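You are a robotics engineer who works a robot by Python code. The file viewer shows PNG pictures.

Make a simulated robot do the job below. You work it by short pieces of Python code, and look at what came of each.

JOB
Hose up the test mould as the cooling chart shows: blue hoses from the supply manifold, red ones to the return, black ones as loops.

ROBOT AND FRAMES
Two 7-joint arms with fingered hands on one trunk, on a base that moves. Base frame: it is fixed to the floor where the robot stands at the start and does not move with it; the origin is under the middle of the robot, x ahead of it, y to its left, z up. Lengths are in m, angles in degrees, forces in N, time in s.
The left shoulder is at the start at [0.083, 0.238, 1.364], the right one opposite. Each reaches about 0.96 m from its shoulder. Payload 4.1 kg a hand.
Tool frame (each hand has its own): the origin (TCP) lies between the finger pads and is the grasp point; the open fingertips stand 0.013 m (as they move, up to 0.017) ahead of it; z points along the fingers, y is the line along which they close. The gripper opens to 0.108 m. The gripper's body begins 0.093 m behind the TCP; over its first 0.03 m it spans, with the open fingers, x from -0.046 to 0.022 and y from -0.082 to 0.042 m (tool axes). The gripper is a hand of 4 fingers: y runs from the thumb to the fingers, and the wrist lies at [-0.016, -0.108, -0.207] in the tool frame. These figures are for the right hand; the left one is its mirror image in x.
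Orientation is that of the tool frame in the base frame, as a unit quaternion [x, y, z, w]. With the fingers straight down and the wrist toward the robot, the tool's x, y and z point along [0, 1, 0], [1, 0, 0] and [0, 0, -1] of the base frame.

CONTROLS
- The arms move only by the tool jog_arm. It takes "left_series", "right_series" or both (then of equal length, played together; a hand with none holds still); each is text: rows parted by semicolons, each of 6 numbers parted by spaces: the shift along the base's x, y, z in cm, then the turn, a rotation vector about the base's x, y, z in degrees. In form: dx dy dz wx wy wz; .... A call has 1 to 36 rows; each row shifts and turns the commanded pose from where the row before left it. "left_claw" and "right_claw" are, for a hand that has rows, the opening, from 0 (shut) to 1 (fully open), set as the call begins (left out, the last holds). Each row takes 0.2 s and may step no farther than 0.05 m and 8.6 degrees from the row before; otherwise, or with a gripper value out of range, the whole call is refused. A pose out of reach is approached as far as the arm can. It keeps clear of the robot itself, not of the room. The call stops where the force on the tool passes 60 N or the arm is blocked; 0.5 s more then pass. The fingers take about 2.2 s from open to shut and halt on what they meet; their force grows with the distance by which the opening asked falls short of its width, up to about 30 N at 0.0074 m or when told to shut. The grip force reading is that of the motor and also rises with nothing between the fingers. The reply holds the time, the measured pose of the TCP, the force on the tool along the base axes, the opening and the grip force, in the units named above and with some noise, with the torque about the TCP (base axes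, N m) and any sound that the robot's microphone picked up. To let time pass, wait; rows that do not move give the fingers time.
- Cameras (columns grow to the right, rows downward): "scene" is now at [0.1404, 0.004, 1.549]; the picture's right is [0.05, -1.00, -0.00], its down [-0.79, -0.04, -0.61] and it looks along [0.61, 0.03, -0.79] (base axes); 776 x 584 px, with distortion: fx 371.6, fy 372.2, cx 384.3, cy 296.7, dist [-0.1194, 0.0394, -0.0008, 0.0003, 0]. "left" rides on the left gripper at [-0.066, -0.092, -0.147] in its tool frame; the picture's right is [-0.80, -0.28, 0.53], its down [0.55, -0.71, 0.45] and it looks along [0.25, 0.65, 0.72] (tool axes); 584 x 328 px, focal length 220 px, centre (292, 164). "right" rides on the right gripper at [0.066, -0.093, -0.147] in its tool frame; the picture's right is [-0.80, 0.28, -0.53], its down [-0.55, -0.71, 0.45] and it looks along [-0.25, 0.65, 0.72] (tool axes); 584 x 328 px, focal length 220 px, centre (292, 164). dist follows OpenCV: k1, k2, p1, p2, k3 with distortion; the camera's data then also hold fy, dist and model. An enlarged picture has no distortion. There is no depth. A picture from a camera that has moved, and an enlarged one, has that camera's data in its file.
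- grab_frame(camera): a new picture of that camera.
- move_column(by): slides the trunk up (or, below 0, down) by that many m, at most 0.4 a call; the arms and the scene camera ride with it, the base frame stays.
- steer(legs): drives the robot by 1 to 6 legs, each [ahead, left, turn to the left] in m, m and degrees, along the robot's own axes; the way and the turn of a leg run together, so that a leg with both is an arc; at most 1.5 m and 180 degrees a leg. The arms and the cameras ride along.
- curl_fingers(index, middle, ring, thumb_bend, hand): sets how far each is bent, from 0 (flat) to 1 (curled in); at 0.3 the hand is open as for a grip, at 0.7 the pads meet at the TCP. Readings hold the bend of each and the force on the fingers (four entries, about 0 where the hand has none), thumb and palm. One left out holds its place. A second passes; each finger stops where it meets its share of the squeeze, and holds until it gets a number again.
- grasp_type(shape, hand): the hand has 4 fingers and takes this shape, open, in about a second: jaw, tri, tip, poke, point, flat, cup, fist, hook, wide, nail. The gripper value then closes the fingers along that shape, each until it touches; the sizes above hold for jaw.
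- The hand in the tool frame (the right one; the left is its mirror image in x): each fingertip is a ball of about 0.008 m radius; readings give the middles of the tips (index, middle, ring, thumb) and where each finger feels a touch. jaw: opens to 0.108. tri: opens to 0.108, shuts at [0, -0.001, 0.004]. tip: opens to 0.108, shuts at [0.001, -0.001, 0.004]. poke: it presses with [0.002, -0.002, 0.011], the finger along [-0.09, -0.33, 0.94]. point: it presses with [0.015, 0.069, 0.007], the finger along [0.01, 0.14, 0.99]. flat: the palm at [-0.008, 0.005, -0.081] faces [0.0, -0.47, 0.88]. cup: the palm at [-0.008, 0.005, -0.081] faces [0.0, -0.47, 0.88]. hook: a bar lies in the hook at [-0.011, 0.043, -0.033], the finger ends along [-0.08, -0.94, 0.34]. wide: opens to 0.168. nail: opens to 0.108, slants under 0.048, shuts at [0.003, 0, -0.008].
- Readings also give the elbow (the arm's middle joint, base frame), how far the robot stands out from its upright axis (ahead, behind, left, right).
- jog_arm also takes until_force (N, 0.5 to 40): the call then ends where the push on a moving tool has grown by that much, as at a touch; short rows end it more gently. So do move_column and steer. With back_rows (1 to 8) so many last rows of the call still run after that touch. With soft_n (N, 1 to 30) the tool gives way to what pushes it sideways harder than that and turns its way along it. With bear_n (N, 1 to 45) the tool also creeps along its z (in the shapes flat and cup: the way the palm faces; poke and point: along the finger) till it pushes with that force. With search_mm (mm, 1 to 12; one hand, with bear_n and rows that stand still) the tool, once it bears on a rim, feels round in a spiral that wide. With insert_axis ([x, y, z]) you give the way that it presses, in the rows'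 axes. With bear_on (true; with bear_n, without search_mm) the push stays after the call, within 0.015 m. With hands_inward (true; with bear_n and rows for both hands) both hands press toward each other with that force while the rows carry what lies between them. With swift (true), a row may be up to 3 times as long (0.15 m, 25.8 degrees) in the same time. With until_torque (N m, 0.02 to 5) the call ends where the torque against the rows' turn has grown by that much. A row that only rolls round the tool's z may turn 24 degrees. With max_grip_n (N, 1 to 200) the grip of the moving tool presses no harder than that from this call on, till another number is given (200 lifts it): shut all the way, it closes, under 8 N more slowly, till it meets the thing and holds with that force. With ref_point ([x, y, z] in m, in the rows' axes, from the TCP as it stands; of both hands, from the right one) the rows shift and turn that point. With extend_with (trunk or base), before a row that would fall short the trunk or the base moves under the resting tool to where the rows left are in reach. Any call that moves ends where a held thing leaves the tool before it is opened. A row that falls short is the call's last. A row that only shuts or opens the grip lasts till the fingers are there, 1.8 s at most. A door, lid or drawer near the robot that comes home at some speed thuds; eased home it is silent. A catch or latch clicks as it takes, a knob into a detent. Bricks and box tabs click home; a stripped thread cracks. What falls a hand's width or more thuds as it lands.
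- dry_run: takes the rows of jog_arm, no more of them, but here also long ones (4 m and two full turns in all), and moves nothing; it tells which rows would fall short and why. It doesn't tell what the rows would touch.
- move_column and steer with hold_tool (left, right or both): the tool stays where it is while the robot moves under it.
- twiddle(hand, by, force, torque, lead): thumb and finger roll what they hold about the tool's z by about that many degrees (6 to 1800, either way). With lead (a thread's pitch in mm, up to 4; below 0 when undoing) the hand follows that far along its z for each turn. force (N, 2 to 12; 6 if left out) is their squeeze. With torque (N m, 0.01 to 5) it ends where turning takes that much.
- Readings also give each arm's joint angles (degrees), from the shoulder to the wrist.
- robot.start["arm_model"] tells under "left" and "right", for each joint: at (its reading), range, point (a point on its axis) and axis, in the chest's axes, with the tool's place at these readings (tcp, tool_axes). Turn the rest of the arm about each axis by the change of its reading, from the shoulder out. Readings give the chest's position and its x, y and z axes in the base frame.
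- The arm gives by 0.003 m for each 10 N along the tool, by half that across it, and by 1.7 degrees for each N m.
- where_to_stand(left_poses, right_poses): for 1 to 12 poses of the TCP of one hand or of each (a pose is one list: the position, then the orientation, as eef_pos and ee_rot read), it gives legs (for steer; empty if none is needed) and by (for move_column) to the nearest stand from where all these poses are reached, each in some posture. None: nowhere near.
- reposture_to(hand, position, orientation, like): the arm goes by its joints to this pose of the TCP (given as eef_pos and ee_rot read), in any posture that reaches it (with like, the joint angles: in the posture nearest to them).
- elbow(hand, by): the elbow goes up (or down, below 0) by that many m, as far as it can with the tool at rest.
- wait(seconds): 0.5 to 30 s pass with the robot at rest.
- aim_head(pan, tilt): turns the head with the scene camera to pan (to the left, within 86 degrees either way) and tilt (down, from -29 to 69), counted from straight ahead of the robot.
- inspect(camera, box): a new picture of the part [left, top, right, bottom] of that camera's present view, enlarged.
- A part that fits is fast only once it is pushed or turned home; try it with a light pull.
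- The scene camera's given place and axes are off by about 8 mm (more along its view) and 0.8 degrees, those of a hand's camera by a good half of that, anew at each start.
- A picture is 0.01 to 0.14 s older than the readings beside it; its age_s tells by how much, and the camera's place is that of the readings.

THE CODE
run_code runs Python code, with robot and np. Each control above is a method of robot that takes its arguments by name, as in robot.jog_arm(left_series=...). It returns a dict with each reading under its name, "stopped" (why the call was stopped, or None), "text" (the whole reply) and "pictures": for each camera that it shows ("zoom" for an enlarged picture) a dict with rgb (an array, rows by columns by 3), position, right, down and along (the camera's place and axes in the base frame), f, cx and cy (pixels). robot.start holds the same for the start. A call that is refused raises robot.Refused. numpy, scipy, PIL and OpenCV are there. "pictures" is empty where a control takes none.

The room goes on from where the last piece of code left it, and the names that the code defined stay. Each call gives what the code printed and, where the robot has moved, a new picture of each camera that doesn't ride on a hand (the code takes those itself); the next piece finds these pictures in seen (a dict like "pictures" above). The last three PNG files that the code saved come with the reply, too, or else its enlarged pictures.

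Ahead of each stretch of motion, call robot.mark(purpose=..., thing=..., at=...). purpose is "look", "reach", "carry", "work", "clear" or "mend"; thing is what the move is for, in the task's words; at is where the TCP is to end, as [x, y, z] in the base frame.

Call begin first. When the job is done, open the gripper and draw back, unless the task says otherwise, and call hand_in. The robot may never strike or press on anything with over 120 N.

Request:
begin()

```text
The code runs in /workdir/runs/start0.
time: 0.0
left_eef_pos: [0.5604, 0.3099, 1.2178]
left_ee_rot: [0.707, 0.707, -0.001, 0.0]
left_force: [1.1, 1.2, 1.2]
left_wrist_torque: [0.02, -0.01, 0.0]
left_gripper_width: 0.1076
left_grasp_force: 0.0
left_shape: jaw
left_bend: [0.3, 0.3, 0.3, 0.3]
left_finger forces: [0.0, 0.0, 0.1, 0.0, 0.1, 0.0]
left_fingertips: [[-0.0086, 0.061, 0.0038], [0.0101, 0.0621, 0.0047], [0.0285, 0.062, -0.0003], [0.0076, -0.0612, 0.002]]
left_joint angles: [35.5, 62.9, -17.5, 136.4, 54.6, -99.1, 57.5]
left_elbow: [0.2647, 0.5544, 1.2477]
right_eef_pos: [0.5343, -0.5291, 0.9789]
right_ee_rot: [0.707, 0.707, -0.001, -0.001]
right_force: [0.1, -1.0, 0.7]
right_wrist_torque: [-0.01, 0.02, 0.05]
right_gripper_width: 0.1077
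right_grasp_force: 0.1
right_shape: jaw
right_bend: [0.3, 0.3, 0.3, 0.3]
right_finger forces: [0.1, 0.0, 0.0, 0.0, 0.0, 0.0]
right_fingertips: [[0.0089, 0.0609, 0.0042], [-0.0097, 0.062, 0.004], [-0.0276, 0.0614, -0.0002], [-0.007, -0.062, 0.002]]
right_joint angles: [6.3, 27.6, 21.6, 110.2, 33.0, -86.9, -6.8]
right_elbow: [0.1433, -0.4253, 1.0325]
trunk travel left (down, up): [-0.867, 0.073]
robot x, y, heading: [-0.0016, 0.0016, -0.2]
stands out: [0.642, 0.289, 0.634, 0.586]
chest position: [0.0037, 0.0007, 1.3594]
chest axes: [[1.0, 0.0, -0.003], [0.0, 1.0, 0.0001], [0.003, -0.0001, 1.0]]
head pan, tilt: [2.7, 52.2]
at 0 s; pictures: scene
```

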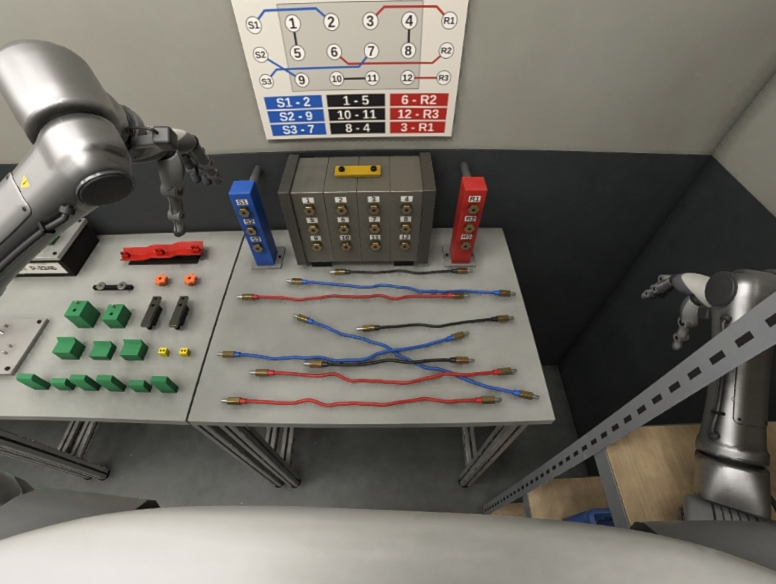

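```python
import pprint
print(robot.start.keys())
p=robot.start['pictures']['scene']
print({k:v for k,v in p.items() if k!='rgb'})
pprint.pprint(robot.start['arm_model'])
from PIL import Image
r=robot.inspect(camera='scene',box=[220,0,490,150]); Image.fromarray(r['pictures']['zoom']['rgb']).save('a.png')
print(r['text']); print({k:v for k,v in r['pictures']['zoom'].items() if k!='rgb'}, r['pictures']['zoom']['rgb'].shape)
r=robot.inspect(camera='scene',box=[220,140,500,290]); Image.fromarray(r['pictures']['zoom']['rgb']).save('b.png')
r=robot.inspect(camera='scene',box=[200,250,560,430]); Image.fromarray(r['pictures']['zoom']['rgb']).save('c.png')
```

```text
dict_keys(['stopped', 'text', 'time', 'left_eef_pos', 'left_ee_rot', 'left_force', 'left_wrist_torque', 'left_gripper_width', 'left_grasp_force', 'left_shape', 'left_bend', 'left_finger forces', 'left_fingertips', 'left_joint angles', 'left_elbow', 'right_eef_pos', 'right_ee_rot', 'right_force', 'right_wrist_torque', 'right_gripper_width', 'right_grasp_force', 'right_shape', 'right_bend', 'right_finger forces', 'right_fingertips', 'right_joint angles', 'right_elbow', 'trunk travel left (down, up)', 'robot x, y, heading', 'stands out', 'chest position', 'chest axes', 'head pan, tilt', 'pictures', 'arm_model'])
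{'position': array([0.1404, 0.004 , 1.549 ]), 'right': array([ 4.730e-02, -9.989e-01, -2.000e-04]), 'down': array([-0.7916, -0.0373, -0.6099]), 'along': array([ 0.6092,  0.029 , -0.7925]), 'f': 371.6, 'cx': 384.3, 'cy': 296.7, 'fy': 372.2, 'dist': array([-0.1194,  0.0394, -0.0008,  0.0003,  0.    ]), 'model': 'radial', 'age_s': 0.032}
{'left': {'at': [35.49, 62.88, -17.52, 136.36, 54.6, -99.12, 57.48],
          'axis': [[0.0009, -0.9554, -0.2954],
                   [0.8125, -0.1715, 0.5571],
                   [-0.4065, -0.8517, 0.3307],
                   [0.1538, -0.4206, -0.8941],
                   [-0.3273, 0.8321, -0.4477],
                   [-0.6709, -0.5384, -0.51],
                   [-0.6051, -0.0002, 0.7961]],
          'point': [[0.0659, 0.1658, 0.0005],
                    [0.0785, 0.2382, 0.0044],
                    [0.1252, 0.336, -0.0336],
                    [0.2625, 0.5544, -0.1127],
                    [0.3265, 0.4779, -0.0657],
                    [0.4437, 0.3262, 0.068],
                    [0.477, 0.3262, 0.0242]],
          'range': [[-66.0, 170.0],
                    [-23.0, 147.0],
                    [-147.0, 147.0],
                    [2.0, 144.0],
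                    [-164.0, 164.0],
                    [-115.0, 115.0],
                    [-172.0, 172.0]],
          'slides': [False, False, False, False, False, False, False],
          'tcp': [0.5528, 0.31, -0.1385],
          'tool_axes': [[-0.0008, 1.0, -0.0004],
                        [1.0, 0.0008, 0.0042],
                        [0.0042, -0.0004, -1.0]]},
 'right': {'at': [6.29, 27.63, 21.59, 110.15, 33.03, -86.86, -6.83],
           'axis': [[-0.0009, -0.9553, 0.2956],
                    [-0.9937, -0.0324, -0.1077],
                    [0.1104, -0.462, -0.88],
                    [-0.3855, -0.836, 0.3906],
                    [0.822, -0.1188, 0.557],
                    [-0.0947, -0.9929, -0.072],
                    [0.6058, 0.0, -0.7956]],
           'point': [[0.0659, -0.1655, 0.0005],
                     [0.0682, -0.2391, 0.0007],
                     [0.0809, -0.2922, -0.1004],
                     [0.1394, -0.4253, -0.3277],
                     [0.2395, -0.4548, -0.292],
                     [0.4178, -0.5461, -0.1717],
                     [0.4511, -0.5461, -0.2154]],
           'range': [[-66.0, 170.0],
                     [-23.0, 147.0],
                     [-147.0, 147.0],
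                     [2.0, 144.0],
                     [-164.0, 164.0],
                     [-115.0, 115.0],
                     [-172.0, 172.0]],
           'slides': [False, False, False, False, False, False, False],
           'tcp': [0.5271, -0.5299, -0.3781],
           'tool_axes': [[0.0, 1.0, 0.0],
                         [1.0, 0.0, 0.005],
                         [0.005, 0.0, -1.0]]}}
2.66 times; it has an f, cx and cy of its own
{'position': array([0.1404, 0.004 , 1.549 ]), 'right': array([ 4.730e-02, -9.989e-01, -2.000e-04]), 'down': array([-0.7916, -0.0373, -0.6099]), 'along': array([ 0.6092,  0.029 , -0.7925]), 'f': 988.0, 'cx': 473.9, 'cy': 866.9, 'age_s': 0.032} (584, 776, 3)
at 0 s; pictures: a.png, b.png, c.png
```

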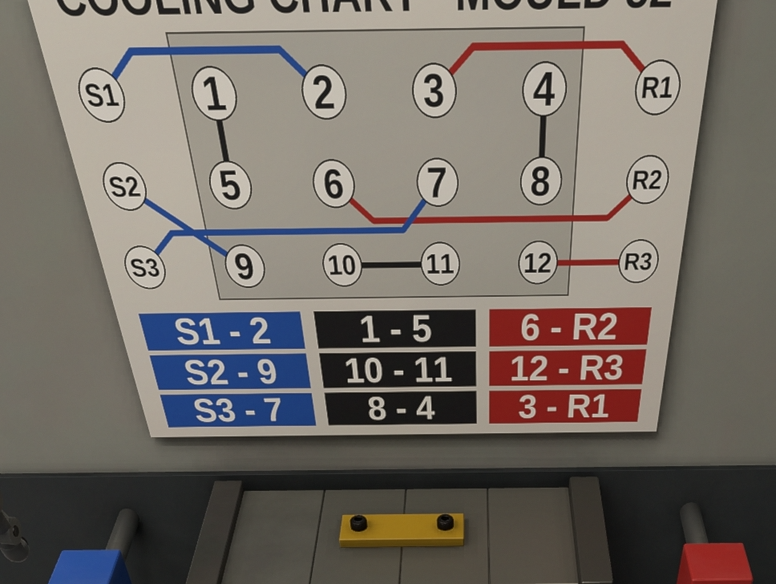

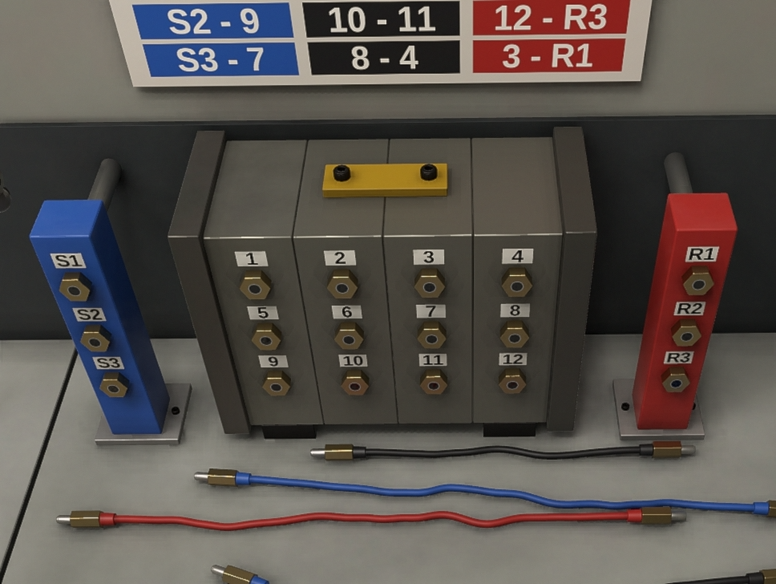

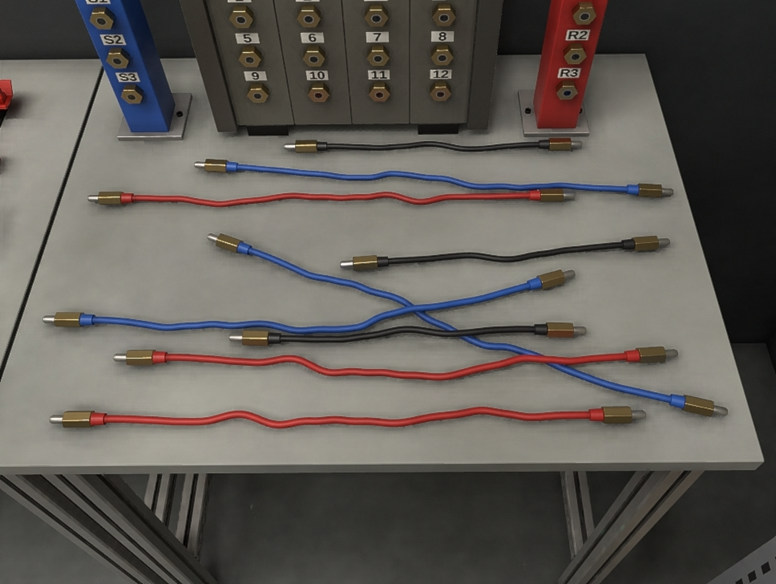

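```python
def save(im,name,scale=1):
    I=Image.fromarray(np.asarray(im))
    if scale!=1: I=I.resize((int(I.width*scale),int(I.height*scale)),Image.LANCZOS)
    I.save(name)
def zoom(cam,box):
    return robot.inspect(camera=cam,box=[int(b) for b in box])['pictures']['zoom']
def grab(cam):
    return robot.grab_frame(camera=cam)['pictures'][cam]
L0=grab('left'); R0=grab('right')
for P in (L0,R0): print({k:v for k,v in P.items() if k!='rgb'})
save(np.vstack([L0['rgb'],R0['rgb']]),'a.png',1.5)
z1=zoom('scene',[290,185,420,282]); save(z1['rgb'],'b.png',1.3)
z2=zoom('scene',[210,320,340,417]); save(z2['rgb'],'c.png',1.3)
```

```text
{'position': array([0.4675, 0.2453, 1.3641]), 'right': array([-0.2843, -0.7977, -0.5319]), 'down': array([-0.7068,  0.5492, -0.446 ]), 'along': array([ 0.6478,  0.2491, -0.7198]), 'f': 219.9, 'cx': 292.0, 'cy': 164.0, 'age_s': 0.036}
{'position': array([ 0.442 , -0.4653,  1.1259]), 'right': array([ 0.2834, -0.7992,  0.5301]), 'down': array([-0.7063, -0.5478, -0.4483]), 'along': array([ 0.6487, -0.2473, -0.7198]), 'f': 219.9, 'cx': 292.0, 'cy': 164.0, 'age_s': 0.026}
at 0 s; pictures: a.png, b.png, c.png
```

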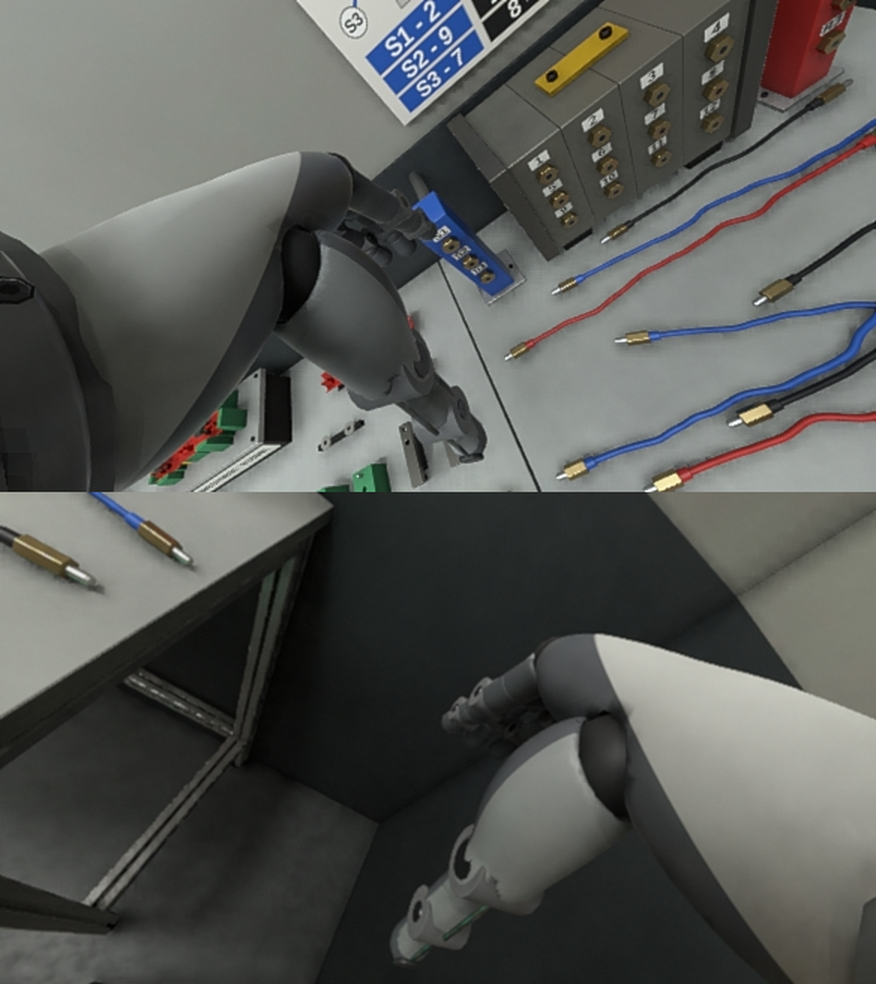

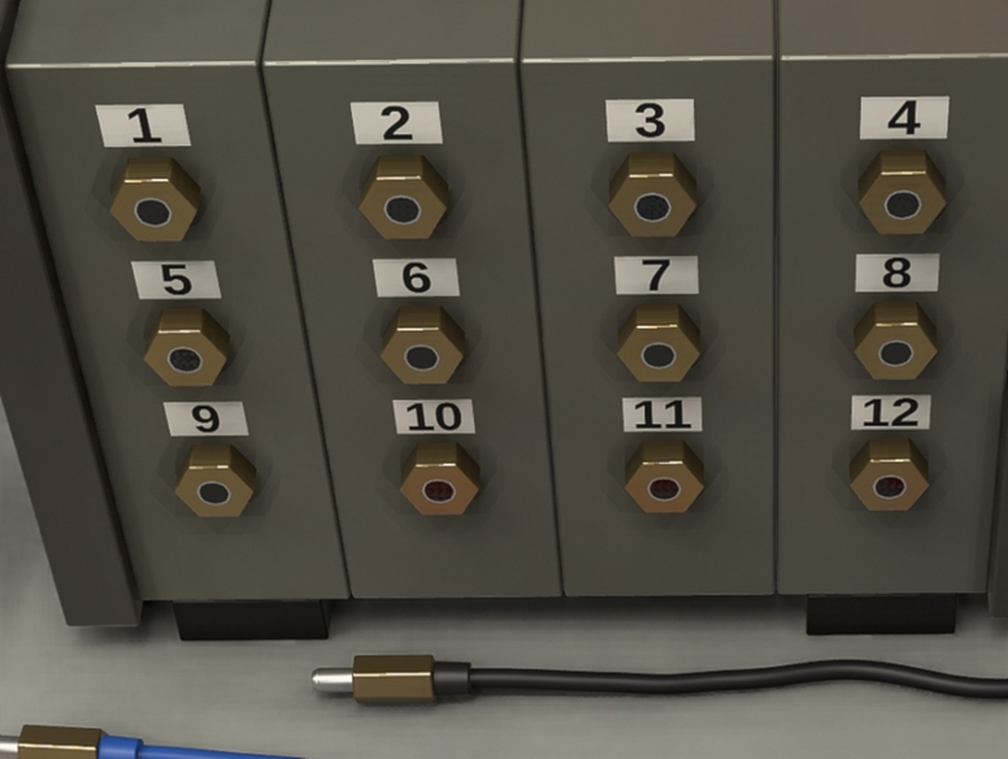

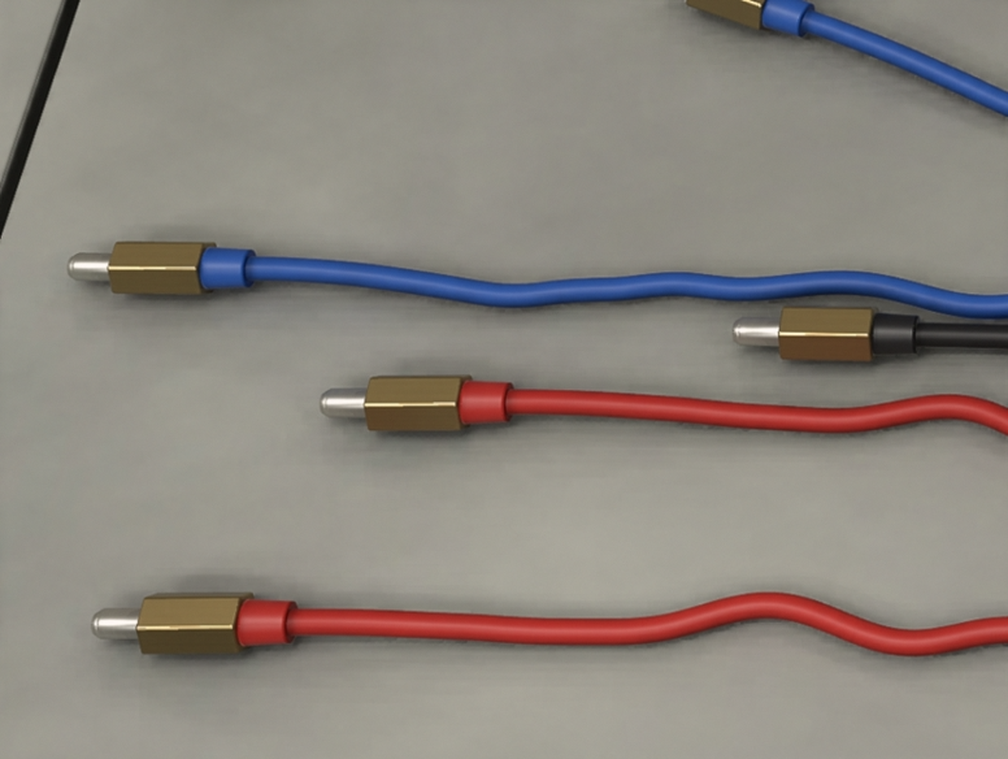

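```python
import cv2
from scipy.spatial.transform import Rotation as Rot
np.set_printoptions(precision=4,suppress=True,linewidth=160)
def ray(P,u,v):
    if 'dist' in P and P['dist'] is not None and np.any(P['dist']):
        K=np.array([[P['f'],0,P['cx']],[0,P.get('fy',P['f']),P['cy']],[0,0,1]])
        x,y=cv2.undistortPoints(np.array([[[u,v]]],float),K,np.array(P['dist']))[0,0]
    else:
        x=(u-P['cx'])/P['f']; y=(v-P['cy'])/P.get('fy',P['f'])
    d=np.array(P['along'])+x*np.array(P['right'])+y*np.array(P['down'])
    return np.array(P['position']),d/np.linalg.norm(d)
def proj(P,X):
    d=np.asarray(X)-P['position']
    c=np.array([d@P['right'],d@P['down'],d@P['along']])
    x,y=c[0]/c[2],c[1]/c[2]
    if 'dist' in P and P['dist'] is not None and np.any(P['dist']):
        k1,k2,p1,p2,k3=P['dist']; r2=x*x+y*y; s=1+k1*r2+k2*r2*r2+k3*r2**3
        x,y=x*s+2*p1*x*y+p2*(r2+2*x*x), y*s+p1*(r2+2*y*y)+2*p2*x*y
    return np.array([P['cx']+P['f']*x,P['cy']+P.get('fy',P['f'])*y])
def tri(rays):
    A=np.zeros((3,3));b=np.zeros(3)
    for o,d in rays:
        M=np.eye(3)-np.outer(d,d);A+=M;b+=M@o
    X=np.linalg.solve(A,b)
    return X,[float(np.linalg.norm(np.cross(X-o,d))) for o,d in rays]
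def onplane(P,u,v,axis,val):
    o,d=ray(P,u,v); return o+d*(val-o[axis])/d[axis]
zl1=zoom('left',[330,0,584,200]); save(zl1['rgb'],'a.png',2)
zl2=zoom('left',[280,120,584,328]); save(zl2['rgb'],'b.png',2)
zr1=zoom('right',[0,0,160,90]); save(zr1['rgb'],'c.png',2)
for z in (zl1,zl2,zr1): print(z['rgb'].shape,z['f'],z['cx'],z['cy'])
```

```text
(328, 584, 3) 360.6 105.1 269.0
(328, 584, 3) 346.7 123.5 69.4
(328, 584, 3) 801.3 1064.2 597.7
at 0 s; pictures: a.png, b.png, c.png
```

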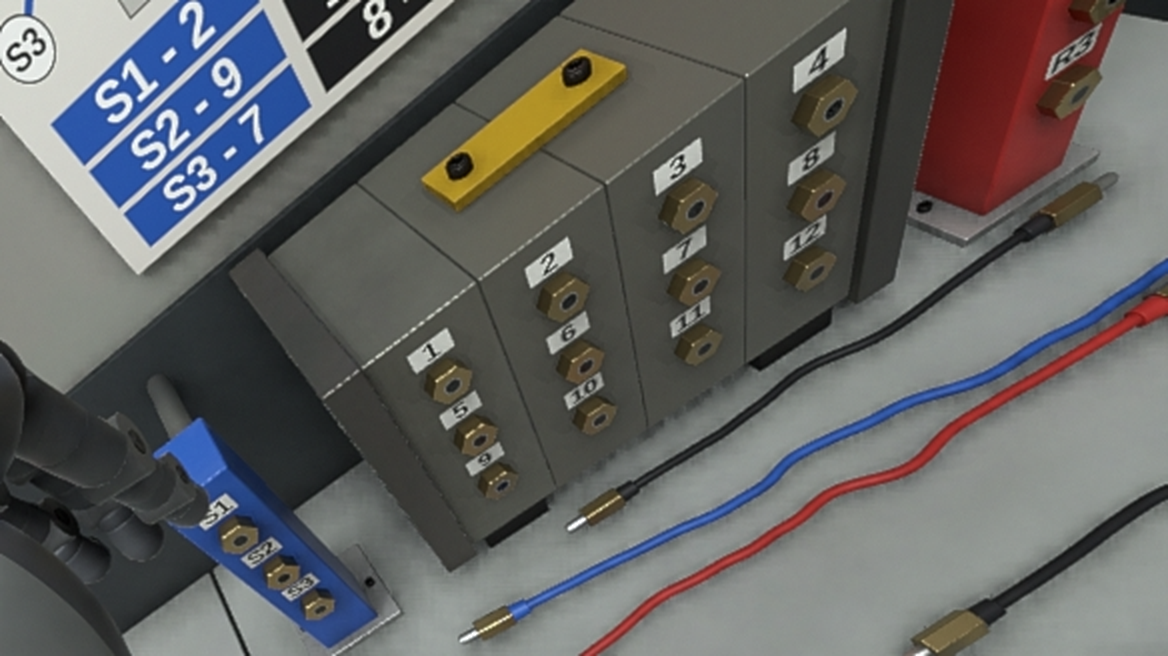

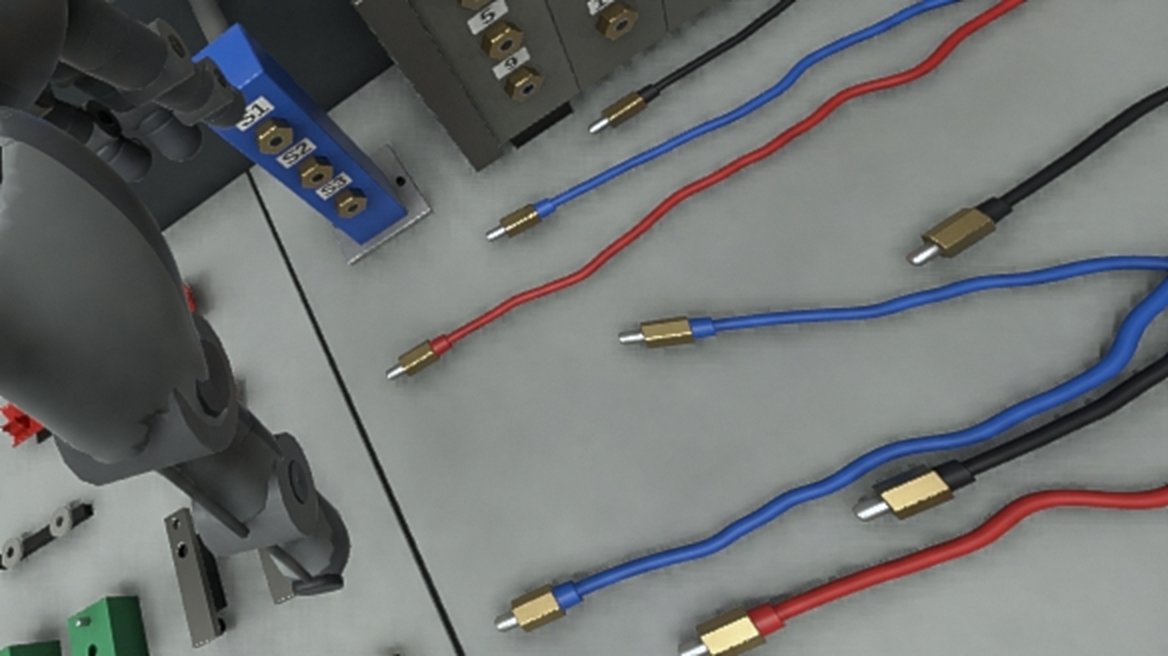

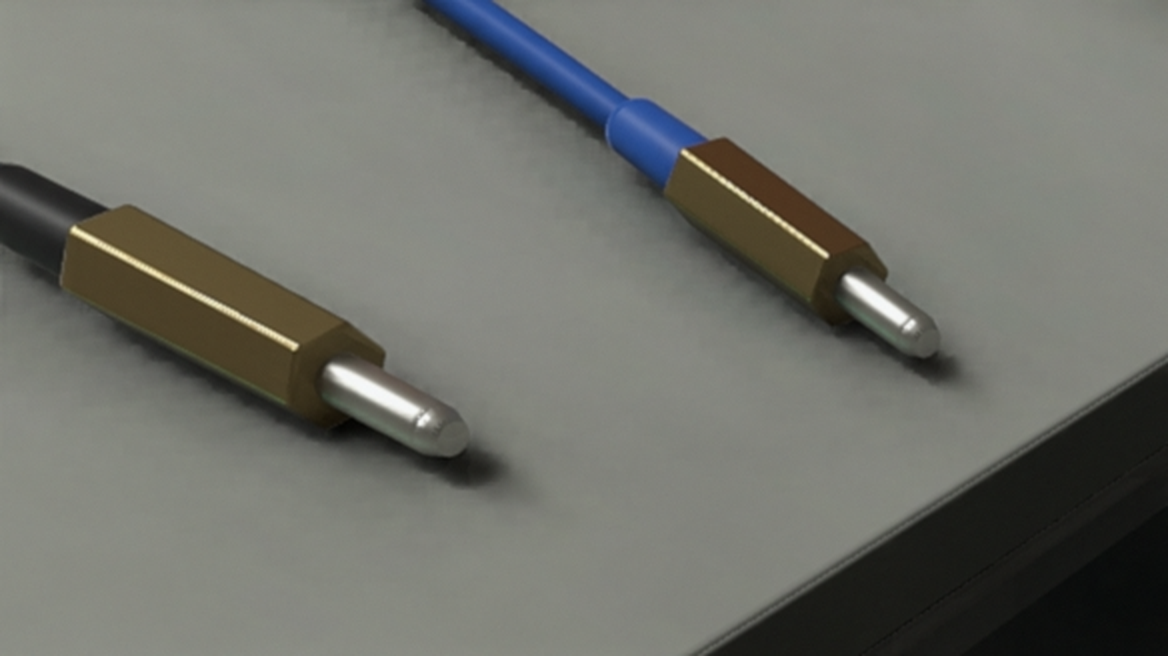

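```python
S1z={'1':(153,212),'2':(402,210),'3':(652,207),'4':(902,205),'5':(184,359),'6':(421,357),'7':(658,355),'8':(896,352),'9':(213,492),'10':(438,490),'11':(664,488),'12':(889,486)}
Lz={'1':(452,386),'2':(568,302),'3':(695,210),'4':(834,109),'5':(480,439),'6':(585,365),'7':(700,286),'8':(823,200),'9':(503,485),'10':(599,419),'11':(704,348),'12':(817,272)}
for k in S1z:
    X,e=tri([ray(z1,S1z[k][0]/1.3,S1z[k][1]/1.3),ray(zl1,Lz[k][0]/2,Lz[k][1]/2)]);print(k,X,np.round(e,4))
for a,b,zz in [((68,267),(497,626),zl2),((321,402),(681,653),zl2),((733,331),(854,514),zl2)]:
    X,e=tri([ray(z2,a[0]/1.3,a[1]/1.3),ray(zz,b[0]/2,b[1]/2)]);print(X,np.round(e,4))
X,e=tri([ray(z1,313/1.3,680/1.3),ray(zl1,567/2,528/2)]);print(X,np.round(e,4))
z3=zoom('scene',[420,245,550,342]); save(z3['rgb'],'a.png',1.3)
z4=zoom('scene',[420,325,550,422]); save(z4['rgb'],'b.png',1.3)
z5=zoom('scene',[215,240,345,337]); save(z5['rgb'],'c.png',1.3)
```

```text
1 [0.7474 0.1917 1.0437] [0.0003 0.0003]
2 [0.7452 0.1225 1.049 ] [0.0001 0.0001]
3 [0.744  0.0545 1.0535] [0.0001 0.0001]
4 [ 0.7437 -0.0124  1.0571] [0.0001 0.0001]
5 [0.745  0.1909 0.9921] [0.0005 0.0005]
6 [0.7451 0.1221 0.996 ] [0.0003 0.0003]
7 [0.7443 0.0542 1.    ] [0.0006 0.0006]
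8 [ 0.7454 -0.013   1.0026] [0.0009 0.0009]
9 [0.7435 0.1904 0.9394] [0.0012 0.0012]
10 [0.7447 0.122  0.9425] [0.001 0.001]
11 [0.7447 0.0538 0.9465] [0.0009 0.0009]
12 [ 0.7447 -0.0132  0.9504] [0.001 0.001]
[0.4898 0.3793 0.8723] [0.006 0.006]
[0.4512 0.2961 0.8746] [0.0056 0.0056]
[0.4764 0.1888 0.8747] [0.0054 0.0054]
[0.7306 0.1668 0.8695] [0.0015 0.0015]
at 0 s; pictures: a.png, b.png, c.png
```

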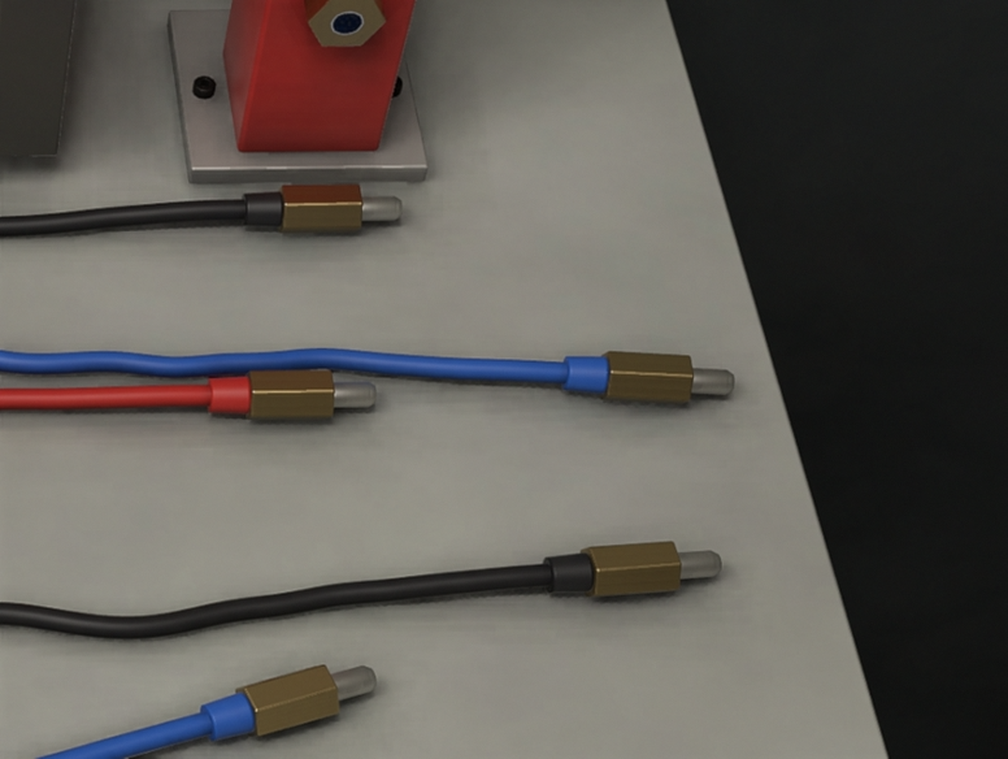

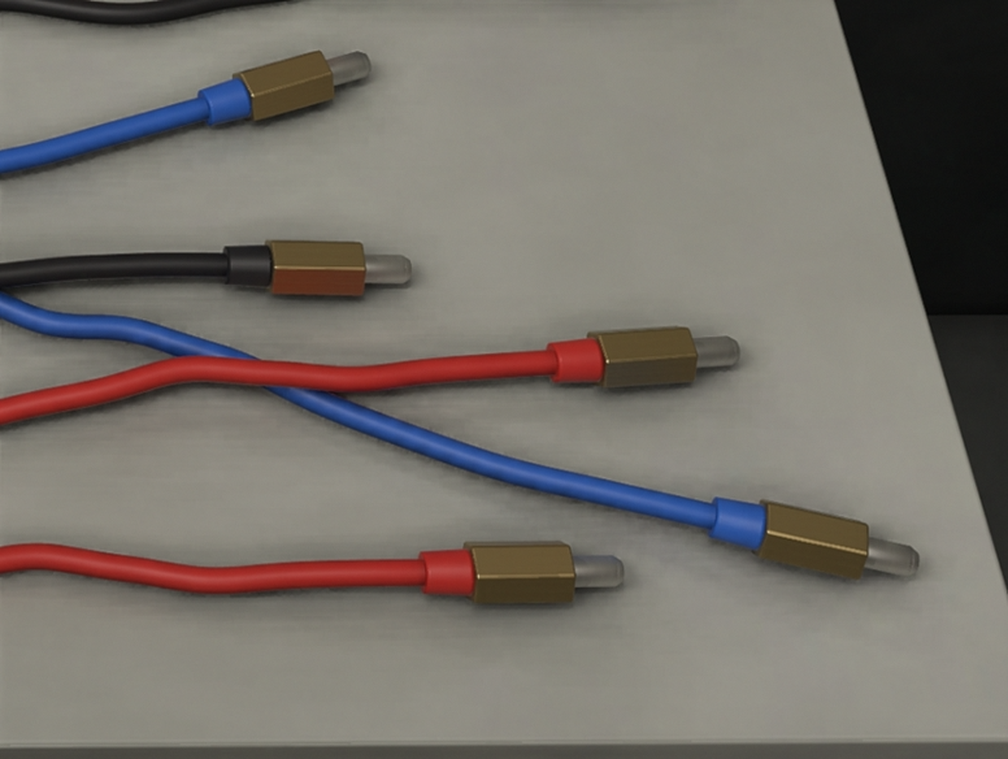

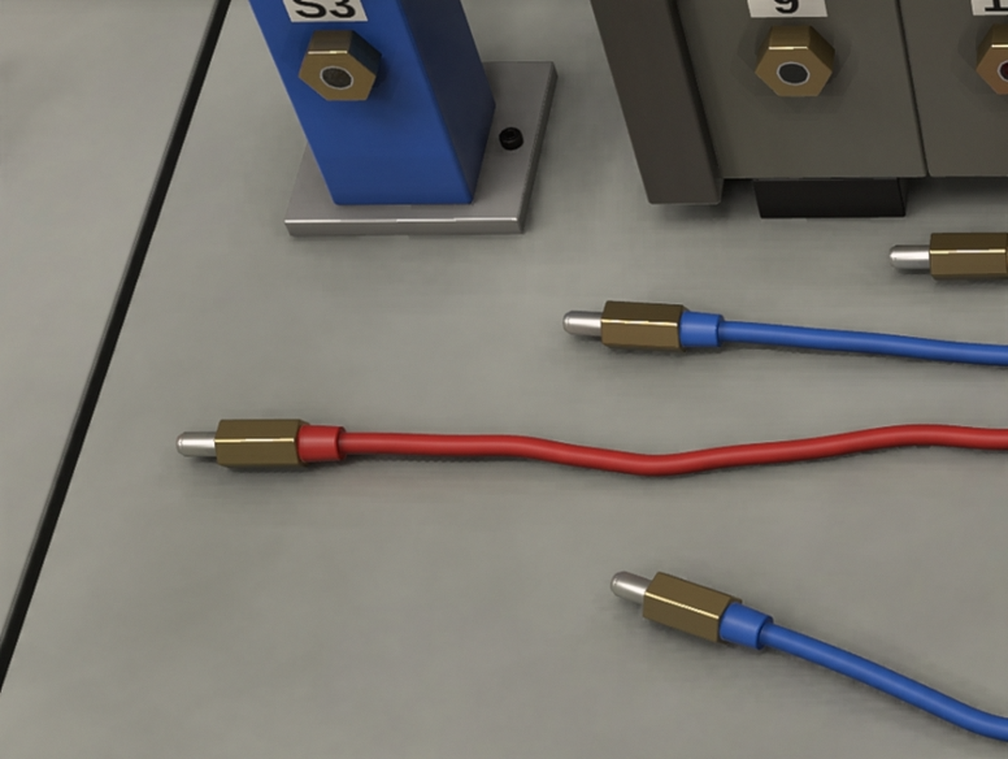

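```python
z6=zoom('scene',[205,175,335,272]); save(z6['rgb'],'a.png',1.3)
z7=zoom('scene',[395,175,525,272]); save(z7['rgb'],'b.png',1.3)
z8=zoom('scene',[325,305,455,402]); save(z8['rgb'],'c.png',1.3)
```

```text
at 0 s; pictures: a.png, b.png, c.png
```

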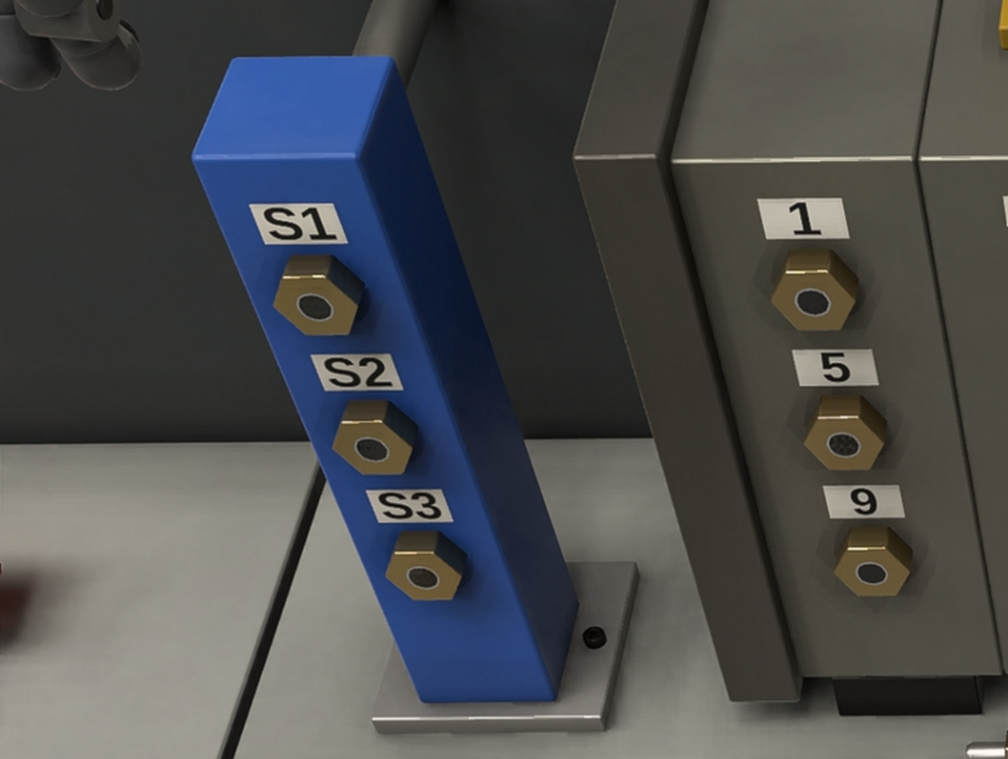

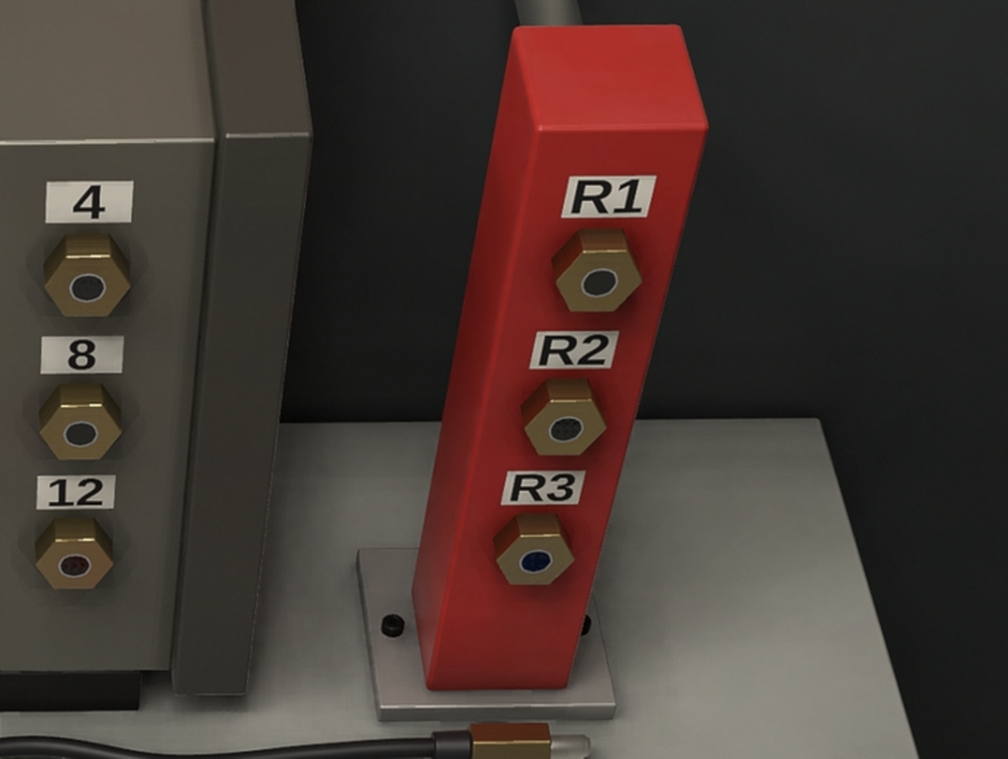

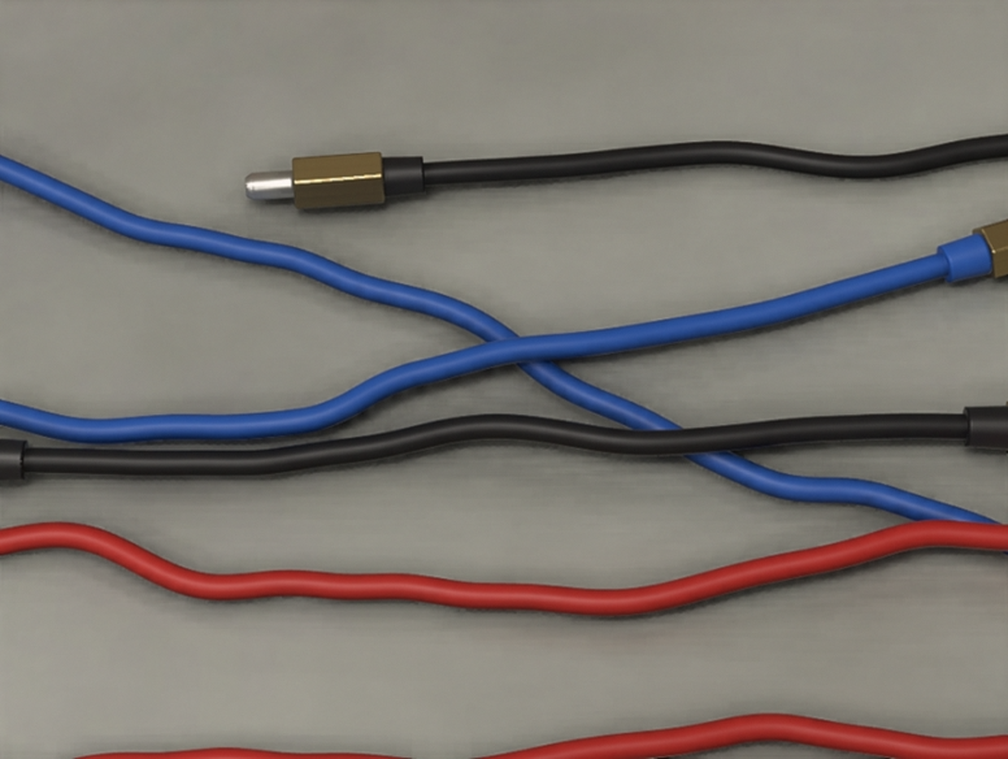

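```python
h1=zoom('scene',[90,105,270,240]); save(h1['rgb'],'a.png',1.3)
h2=zoom('scene',[616,245,776,365]); save(h2['rgb'],'b.png',1.3)
zl3=zoom('left',[265,120,395,215]); save(zl3['rgb'],'c.png',2)
```

```text
at 0 s; pictures: a.png, b.png, c.png
```

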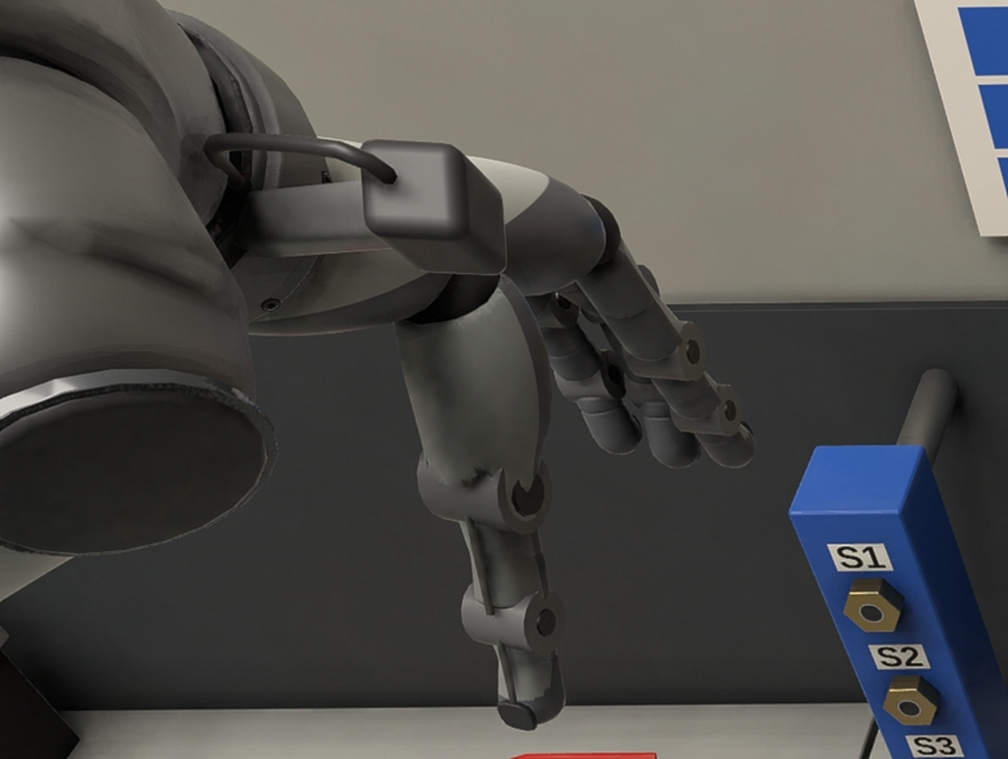

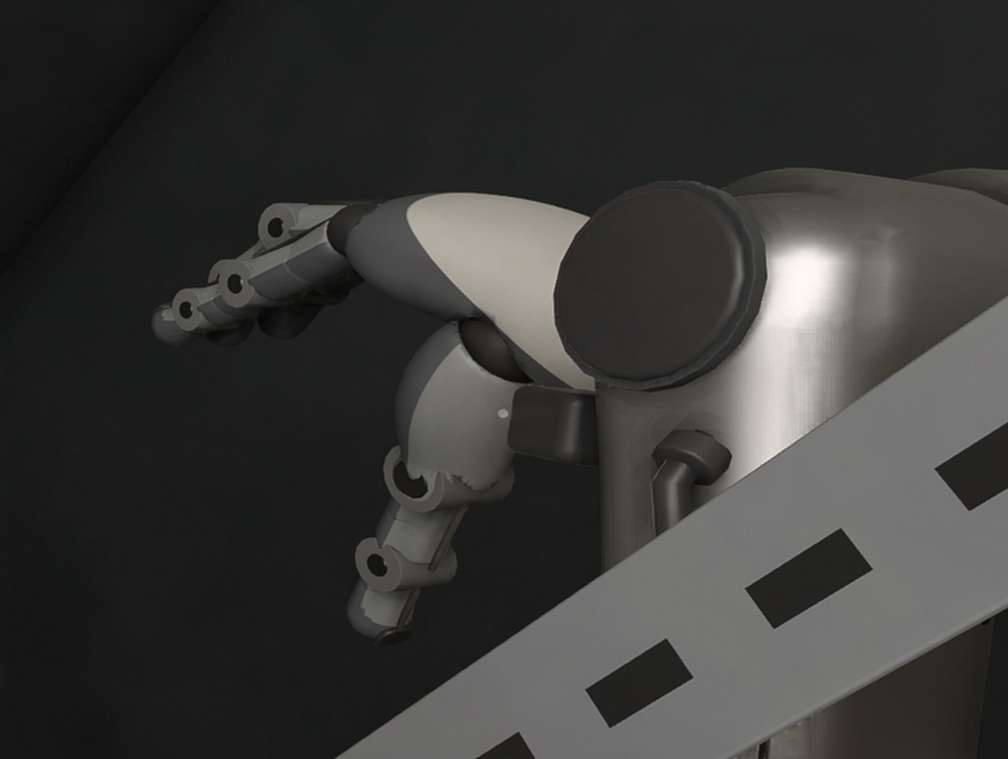

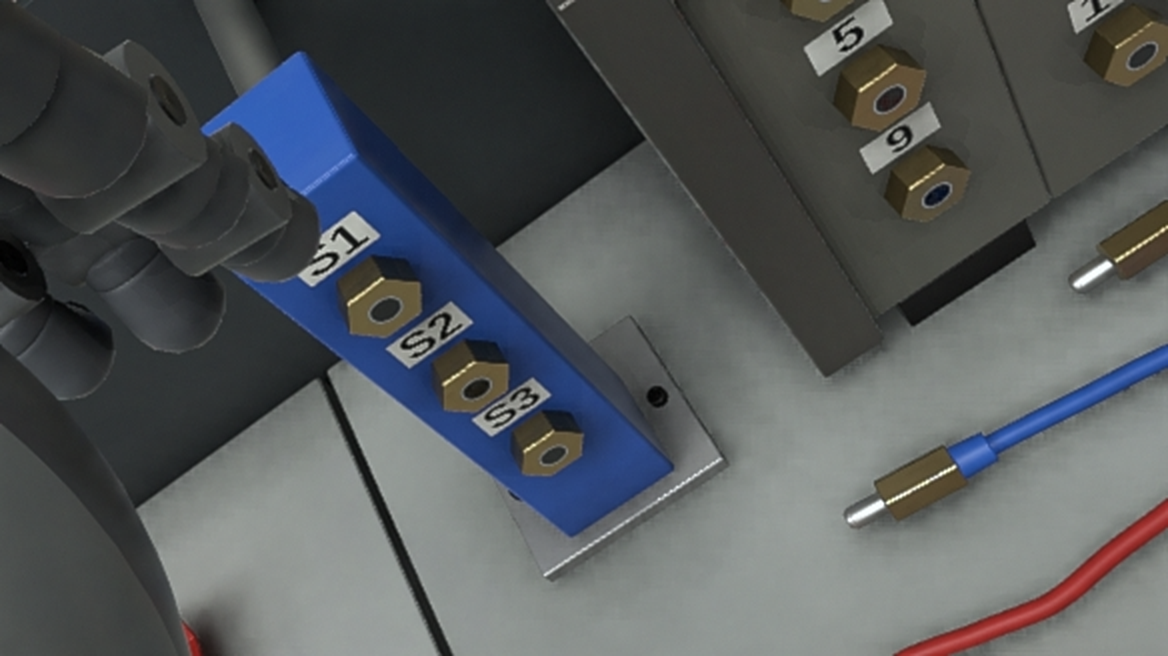

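```python
from scipy.optimize import least_squares
OBS=[]  # (cam, picture, name, u, v, sigma_px)
def add(cam,P,d,s,sig=1.0):
    Q={k:v for k,v in P.items() if k!='rgb'}
    for k,(u,v) in d.items(): OBS.append((cam,Q,k,(u+0.5)/s-0.5,(v+0.5)/s-0.5,sig))
add('scene',z1,S1z,1.3)
add('scene',z6,{'S1':(315,306),'S2':(372,449),'S3':(423,577)},1.3)
add('scene',z7,{'R1':(599,283),'R2':(566,429),'R3':(536,561)},1.3)
add('left',zl1,{**Lz,'R3':(1079,96),'K1R.t':(1114,177)},2,0.8)
add('left',zl3,{'S1':(385,310),'S2':(477,389),'S3':(554,456),'5':(890,99),'9':(936,195),'10':(1142,56),'B1L.t':(849,519),'K1L.t':(1073,286)},2,1)
add('scene',z1,{'K1L.t':(313,680),'K1L.f':(470,678)},1.3,2)
add('scene',z3,{'K1R.t':(401,208),'K1R.f':(246,210),'B1R.t':(733,382),'B1R.f':(567,373),'RaR.t':(375,395),'RaR.f':(211,396),'K2R.t':(720,563),'K2R.f':(548,575)},1.3,2)
add('scene',z5,{'B1L.t':(564,322),'B1L.f':(722,331),'RaL.t':(178,443),'RaL.f':(342,443),'B2L.t':(613,582),'B2L.f':(766,633)},1.3,2)
add('scene',z8,{'K2L.t':(246,187),'K2L.f':(423,175)},1.3,2)
add('scene',z2,{'B3L.t':(70,267),'B3L.f':(251,268),'K3L.t':(734,331),'K3L.f':(917,334),'RbL.t':(323,402),'RbL.f':(510,401),'RcL.t':(94,624),'RcL.f':(292,621)},1.3,2)
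add('scene',z4,{'B2R.t':(917,563),'B2R.f':(714,516),'B3R.t':(369,65),'B3R.f':(205,108),'K3R.t':(410,270),'K3R.f':(227,265),'RbR.t':(738,351),'RbR.f':(553,362),'RcR.t':(623,571),'RcR.f':(424,573)},1.3,2)
add('left',zl2,{'RaL.t':(389,376),'B2L.t':(621,338),'K2L.t':(913,261),'B3L.t':(498,626),'K3L.t':(857,514),'RbL.t':(683,653)},2,1)
add('right',zr1,{'K2R.t':(454,438),'B1R.t':(926,343),'B1R.f':(630,124)},2,2)
PLUGS=[h+e for h in ['K1','B1','Ra','B2','K2','B3','K3','Rb','Rc'] for e in 'LR']
PORTS=[str(i) for i in range(1,13)]+['S1','S2','S3','R1','R2','R3']
def corr(P,c):
    Q=dict(P); M=np.array([P['right'],P['down'],P['along']]).T
    U,_,Vt=np.linalg.svd(M); M=U@Vt
    Q['position']=np.array(P['position'])+M@c[:3]
    M2=M@Rot.from_rotvec(c[3:6]).as_matrix()
    Q['right'],Q['down'],Q['along']=M2.T
    return Q
def unpack(x):
    cams={'scene':x[0:6],'left':x[6:12],'right':x[12:18]}
    x0,y0,z0,yaw,py,pz,sx,sy,rx,ry,zt,Lp=x[18:30]
    ey=np.array([-np.sin(yaw),np.cos(yaw),0]);ex=np.array([np.cos(yaw),np.sin(yaw),0])
    pts={};o=np.array([x0,y0,z0])
    for i in range(12): pts[str(i+1)]=o+ey*(1.5-i%4)*py+np.array([0,0,(1-i//4)*pz])
    for i in range(3):
        pts['S%d'%(i+1)]=o+ex*sx+ey*sy+np.array([0,0,(1-i)*pz]); pts['R%d'%(i+1)]=o+ex*rx+ey*ry+np.array([0,0,(1-i)*pz])
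    for j,n in enumerate(PLUGS):
        a,b,t=x[30+3*j:33+3*j]; pts[n+'.t']=np.array([a,b,zt]); pts[n+'.f']=pts[n+'.t']-Lp*np.array([np.cos(t),np.sin(t),0])
    return cams,pts
EXTRA=[]
def res(x):
    cams,pts=unpack(x); r=[]
    for cam,P,k,u,v,s in OBS:
        r+=list((proj(corr(P,cams[cam]),pts[k])-[u,v])/s)
    for cam,st,sr in (('scene',0.005,0.008),('left',0.003,0.005),('right',0.003,0.005)):
        r+=list(cams[cam][:3]/st)+list(cams[cam][3:]/sr)
    for f in EXTRA: r+=list(np.atleast_1d(f(x,cams,pts)))
    return np.array(r)
x=np.zeros(30+54); x[18:30]=[0.745,0.088,1.0,0,0.07,0.055,0,0.245,0,-0.245,0.87,0.066]
for j,n in enumerate(PLUGS):
    o=[q for q in OBS if q[2]==n+'.t' and q[0]=='scene'][0]; X=onplane(o[1],o[3],o[4],2,0.87)
    x[30+3*j:33+3*j]=[X[0],X[1],np.pi/2*(1 if n[-1]=='L' else -1)]
sol=least_squares(res,x,x_scale=0.01); XB=sol.x
sd=np.sqrt(np.diag(np.linalg.inv(sol.jac.T@sol.jac)))
print(np.sqrt(np.mean(sol.fun**2)),np.abs(sol.fun).max())
print(XB[:18].reshape(3,6)); print(XB[18:30]); print(sd[18:30])
CAMS,PTS=unpack(XB)
for k in PORTS: print(k,PTS[k])
for j,n in enumerate(PLUGS): print(n,PTS[n+'.t'],round(np.degrees(XB[32+3*j]),1))
for i,o in enumerate(OBS):
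    if np.abs(sol.fun[2*i:2*i+2]).max()>1.5: print(o[0],o[2],sol.fun[2*i:2*i+2])
```

```text
0.4827978344760569 2.9750957434931244
[[ 0.0005  0.0037 -0.0149  0.0003 -0.0035  0.0115]
 [ 0.0028 -0.0031  0.0025 -0.0042 -0.0034  0.0007]
 [-0.0034 -0.0022  0.0011 -0.0019 -0.0002 -0.001 ]]
[ 0.7435  0.0894  0.9996  0.0425  0.0686  0.0538 -0.0004  0.2449 -0.0001 -0.2452  0.8745  0.051 ]
[0.0031 0.0026 0.003  0.0043 0.0004 0.0004 0.0005 0.0015 0.0005 0.0014 0.0034 0.0004]
1 [0.7391 0.1923 1.0534]
2 [0.742  0.1237 1.0534]
3 [0.745  0.0551 1.0534]
4 [ 0.7479 -0.0134  1.0534]
5 [0.7391 0.1923 0.9996]
6 [0.742  0.1237 0.9996]
7 [0.745  0.0551 0.9996]
8 [ 0.7479 -0.0134  0.9996]
9 [0.7391 0.1923 0.9458]
10 [0.742  0.1237 0.9458]
11 [0.745  0.0551 0.9458]
12 [ 0.7479 -0.0134  0.9458]
S1 [0.7327 0.3341 1.0534]
S2 [0.7327 0.3341 0.9996]
S3 [0.7327 0.3341 0.9458]
R1 [ 0.7538 -0.1556  1.0534]
R2 [ 0.7538 -0.1556  0.9996]
R3 [ 0.7538 -0.1556  0.9458]
K1L [0.7268 0.1693 0.8745] 92.5
K1R [ 0.7415 -0.1838  0.8745] -87.6
B1L [0.6958 0.2703 0.8745] 87.2
B1R [ 0.6735 -0.2784  0.8745] -91.5
RaL [0.6426 0.3813 0.8745] 91.9
RaR [ 0.6645 -0.1677  0.8745] -87.6
B2L [0.5949 0.2351 0.8745] 71.0
B2R [ 0.4151 -0.2825  0.8745] -102.3
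K2L [0.5635 0.0885 0.8745] 96.6
K2R [ 0.6045 -0.2626  0.8745] -83.9
B3L [0.4885 0.382  0.8745] 91.5
B3R [ 0.5609 -0.1571  0.8745] -71.6
K3L [0.4752 0.191  0.8745] 90.7
K3R [ 0.4948 -0.1621  0.8745] -89.6
RbL [0.45   0.2993 0.8745] 92.0
RbR [ 0.4734 -0.2476  0.8745] -84.2
RcL [0.3856 0.3421 0.8745] 93.1
RcR [ 0.4102 -0.2069  0.8745] -87.3
right B1R.f [0.5849 1.7299]
at 0 s; pictures: none, as the robot has not moved
```

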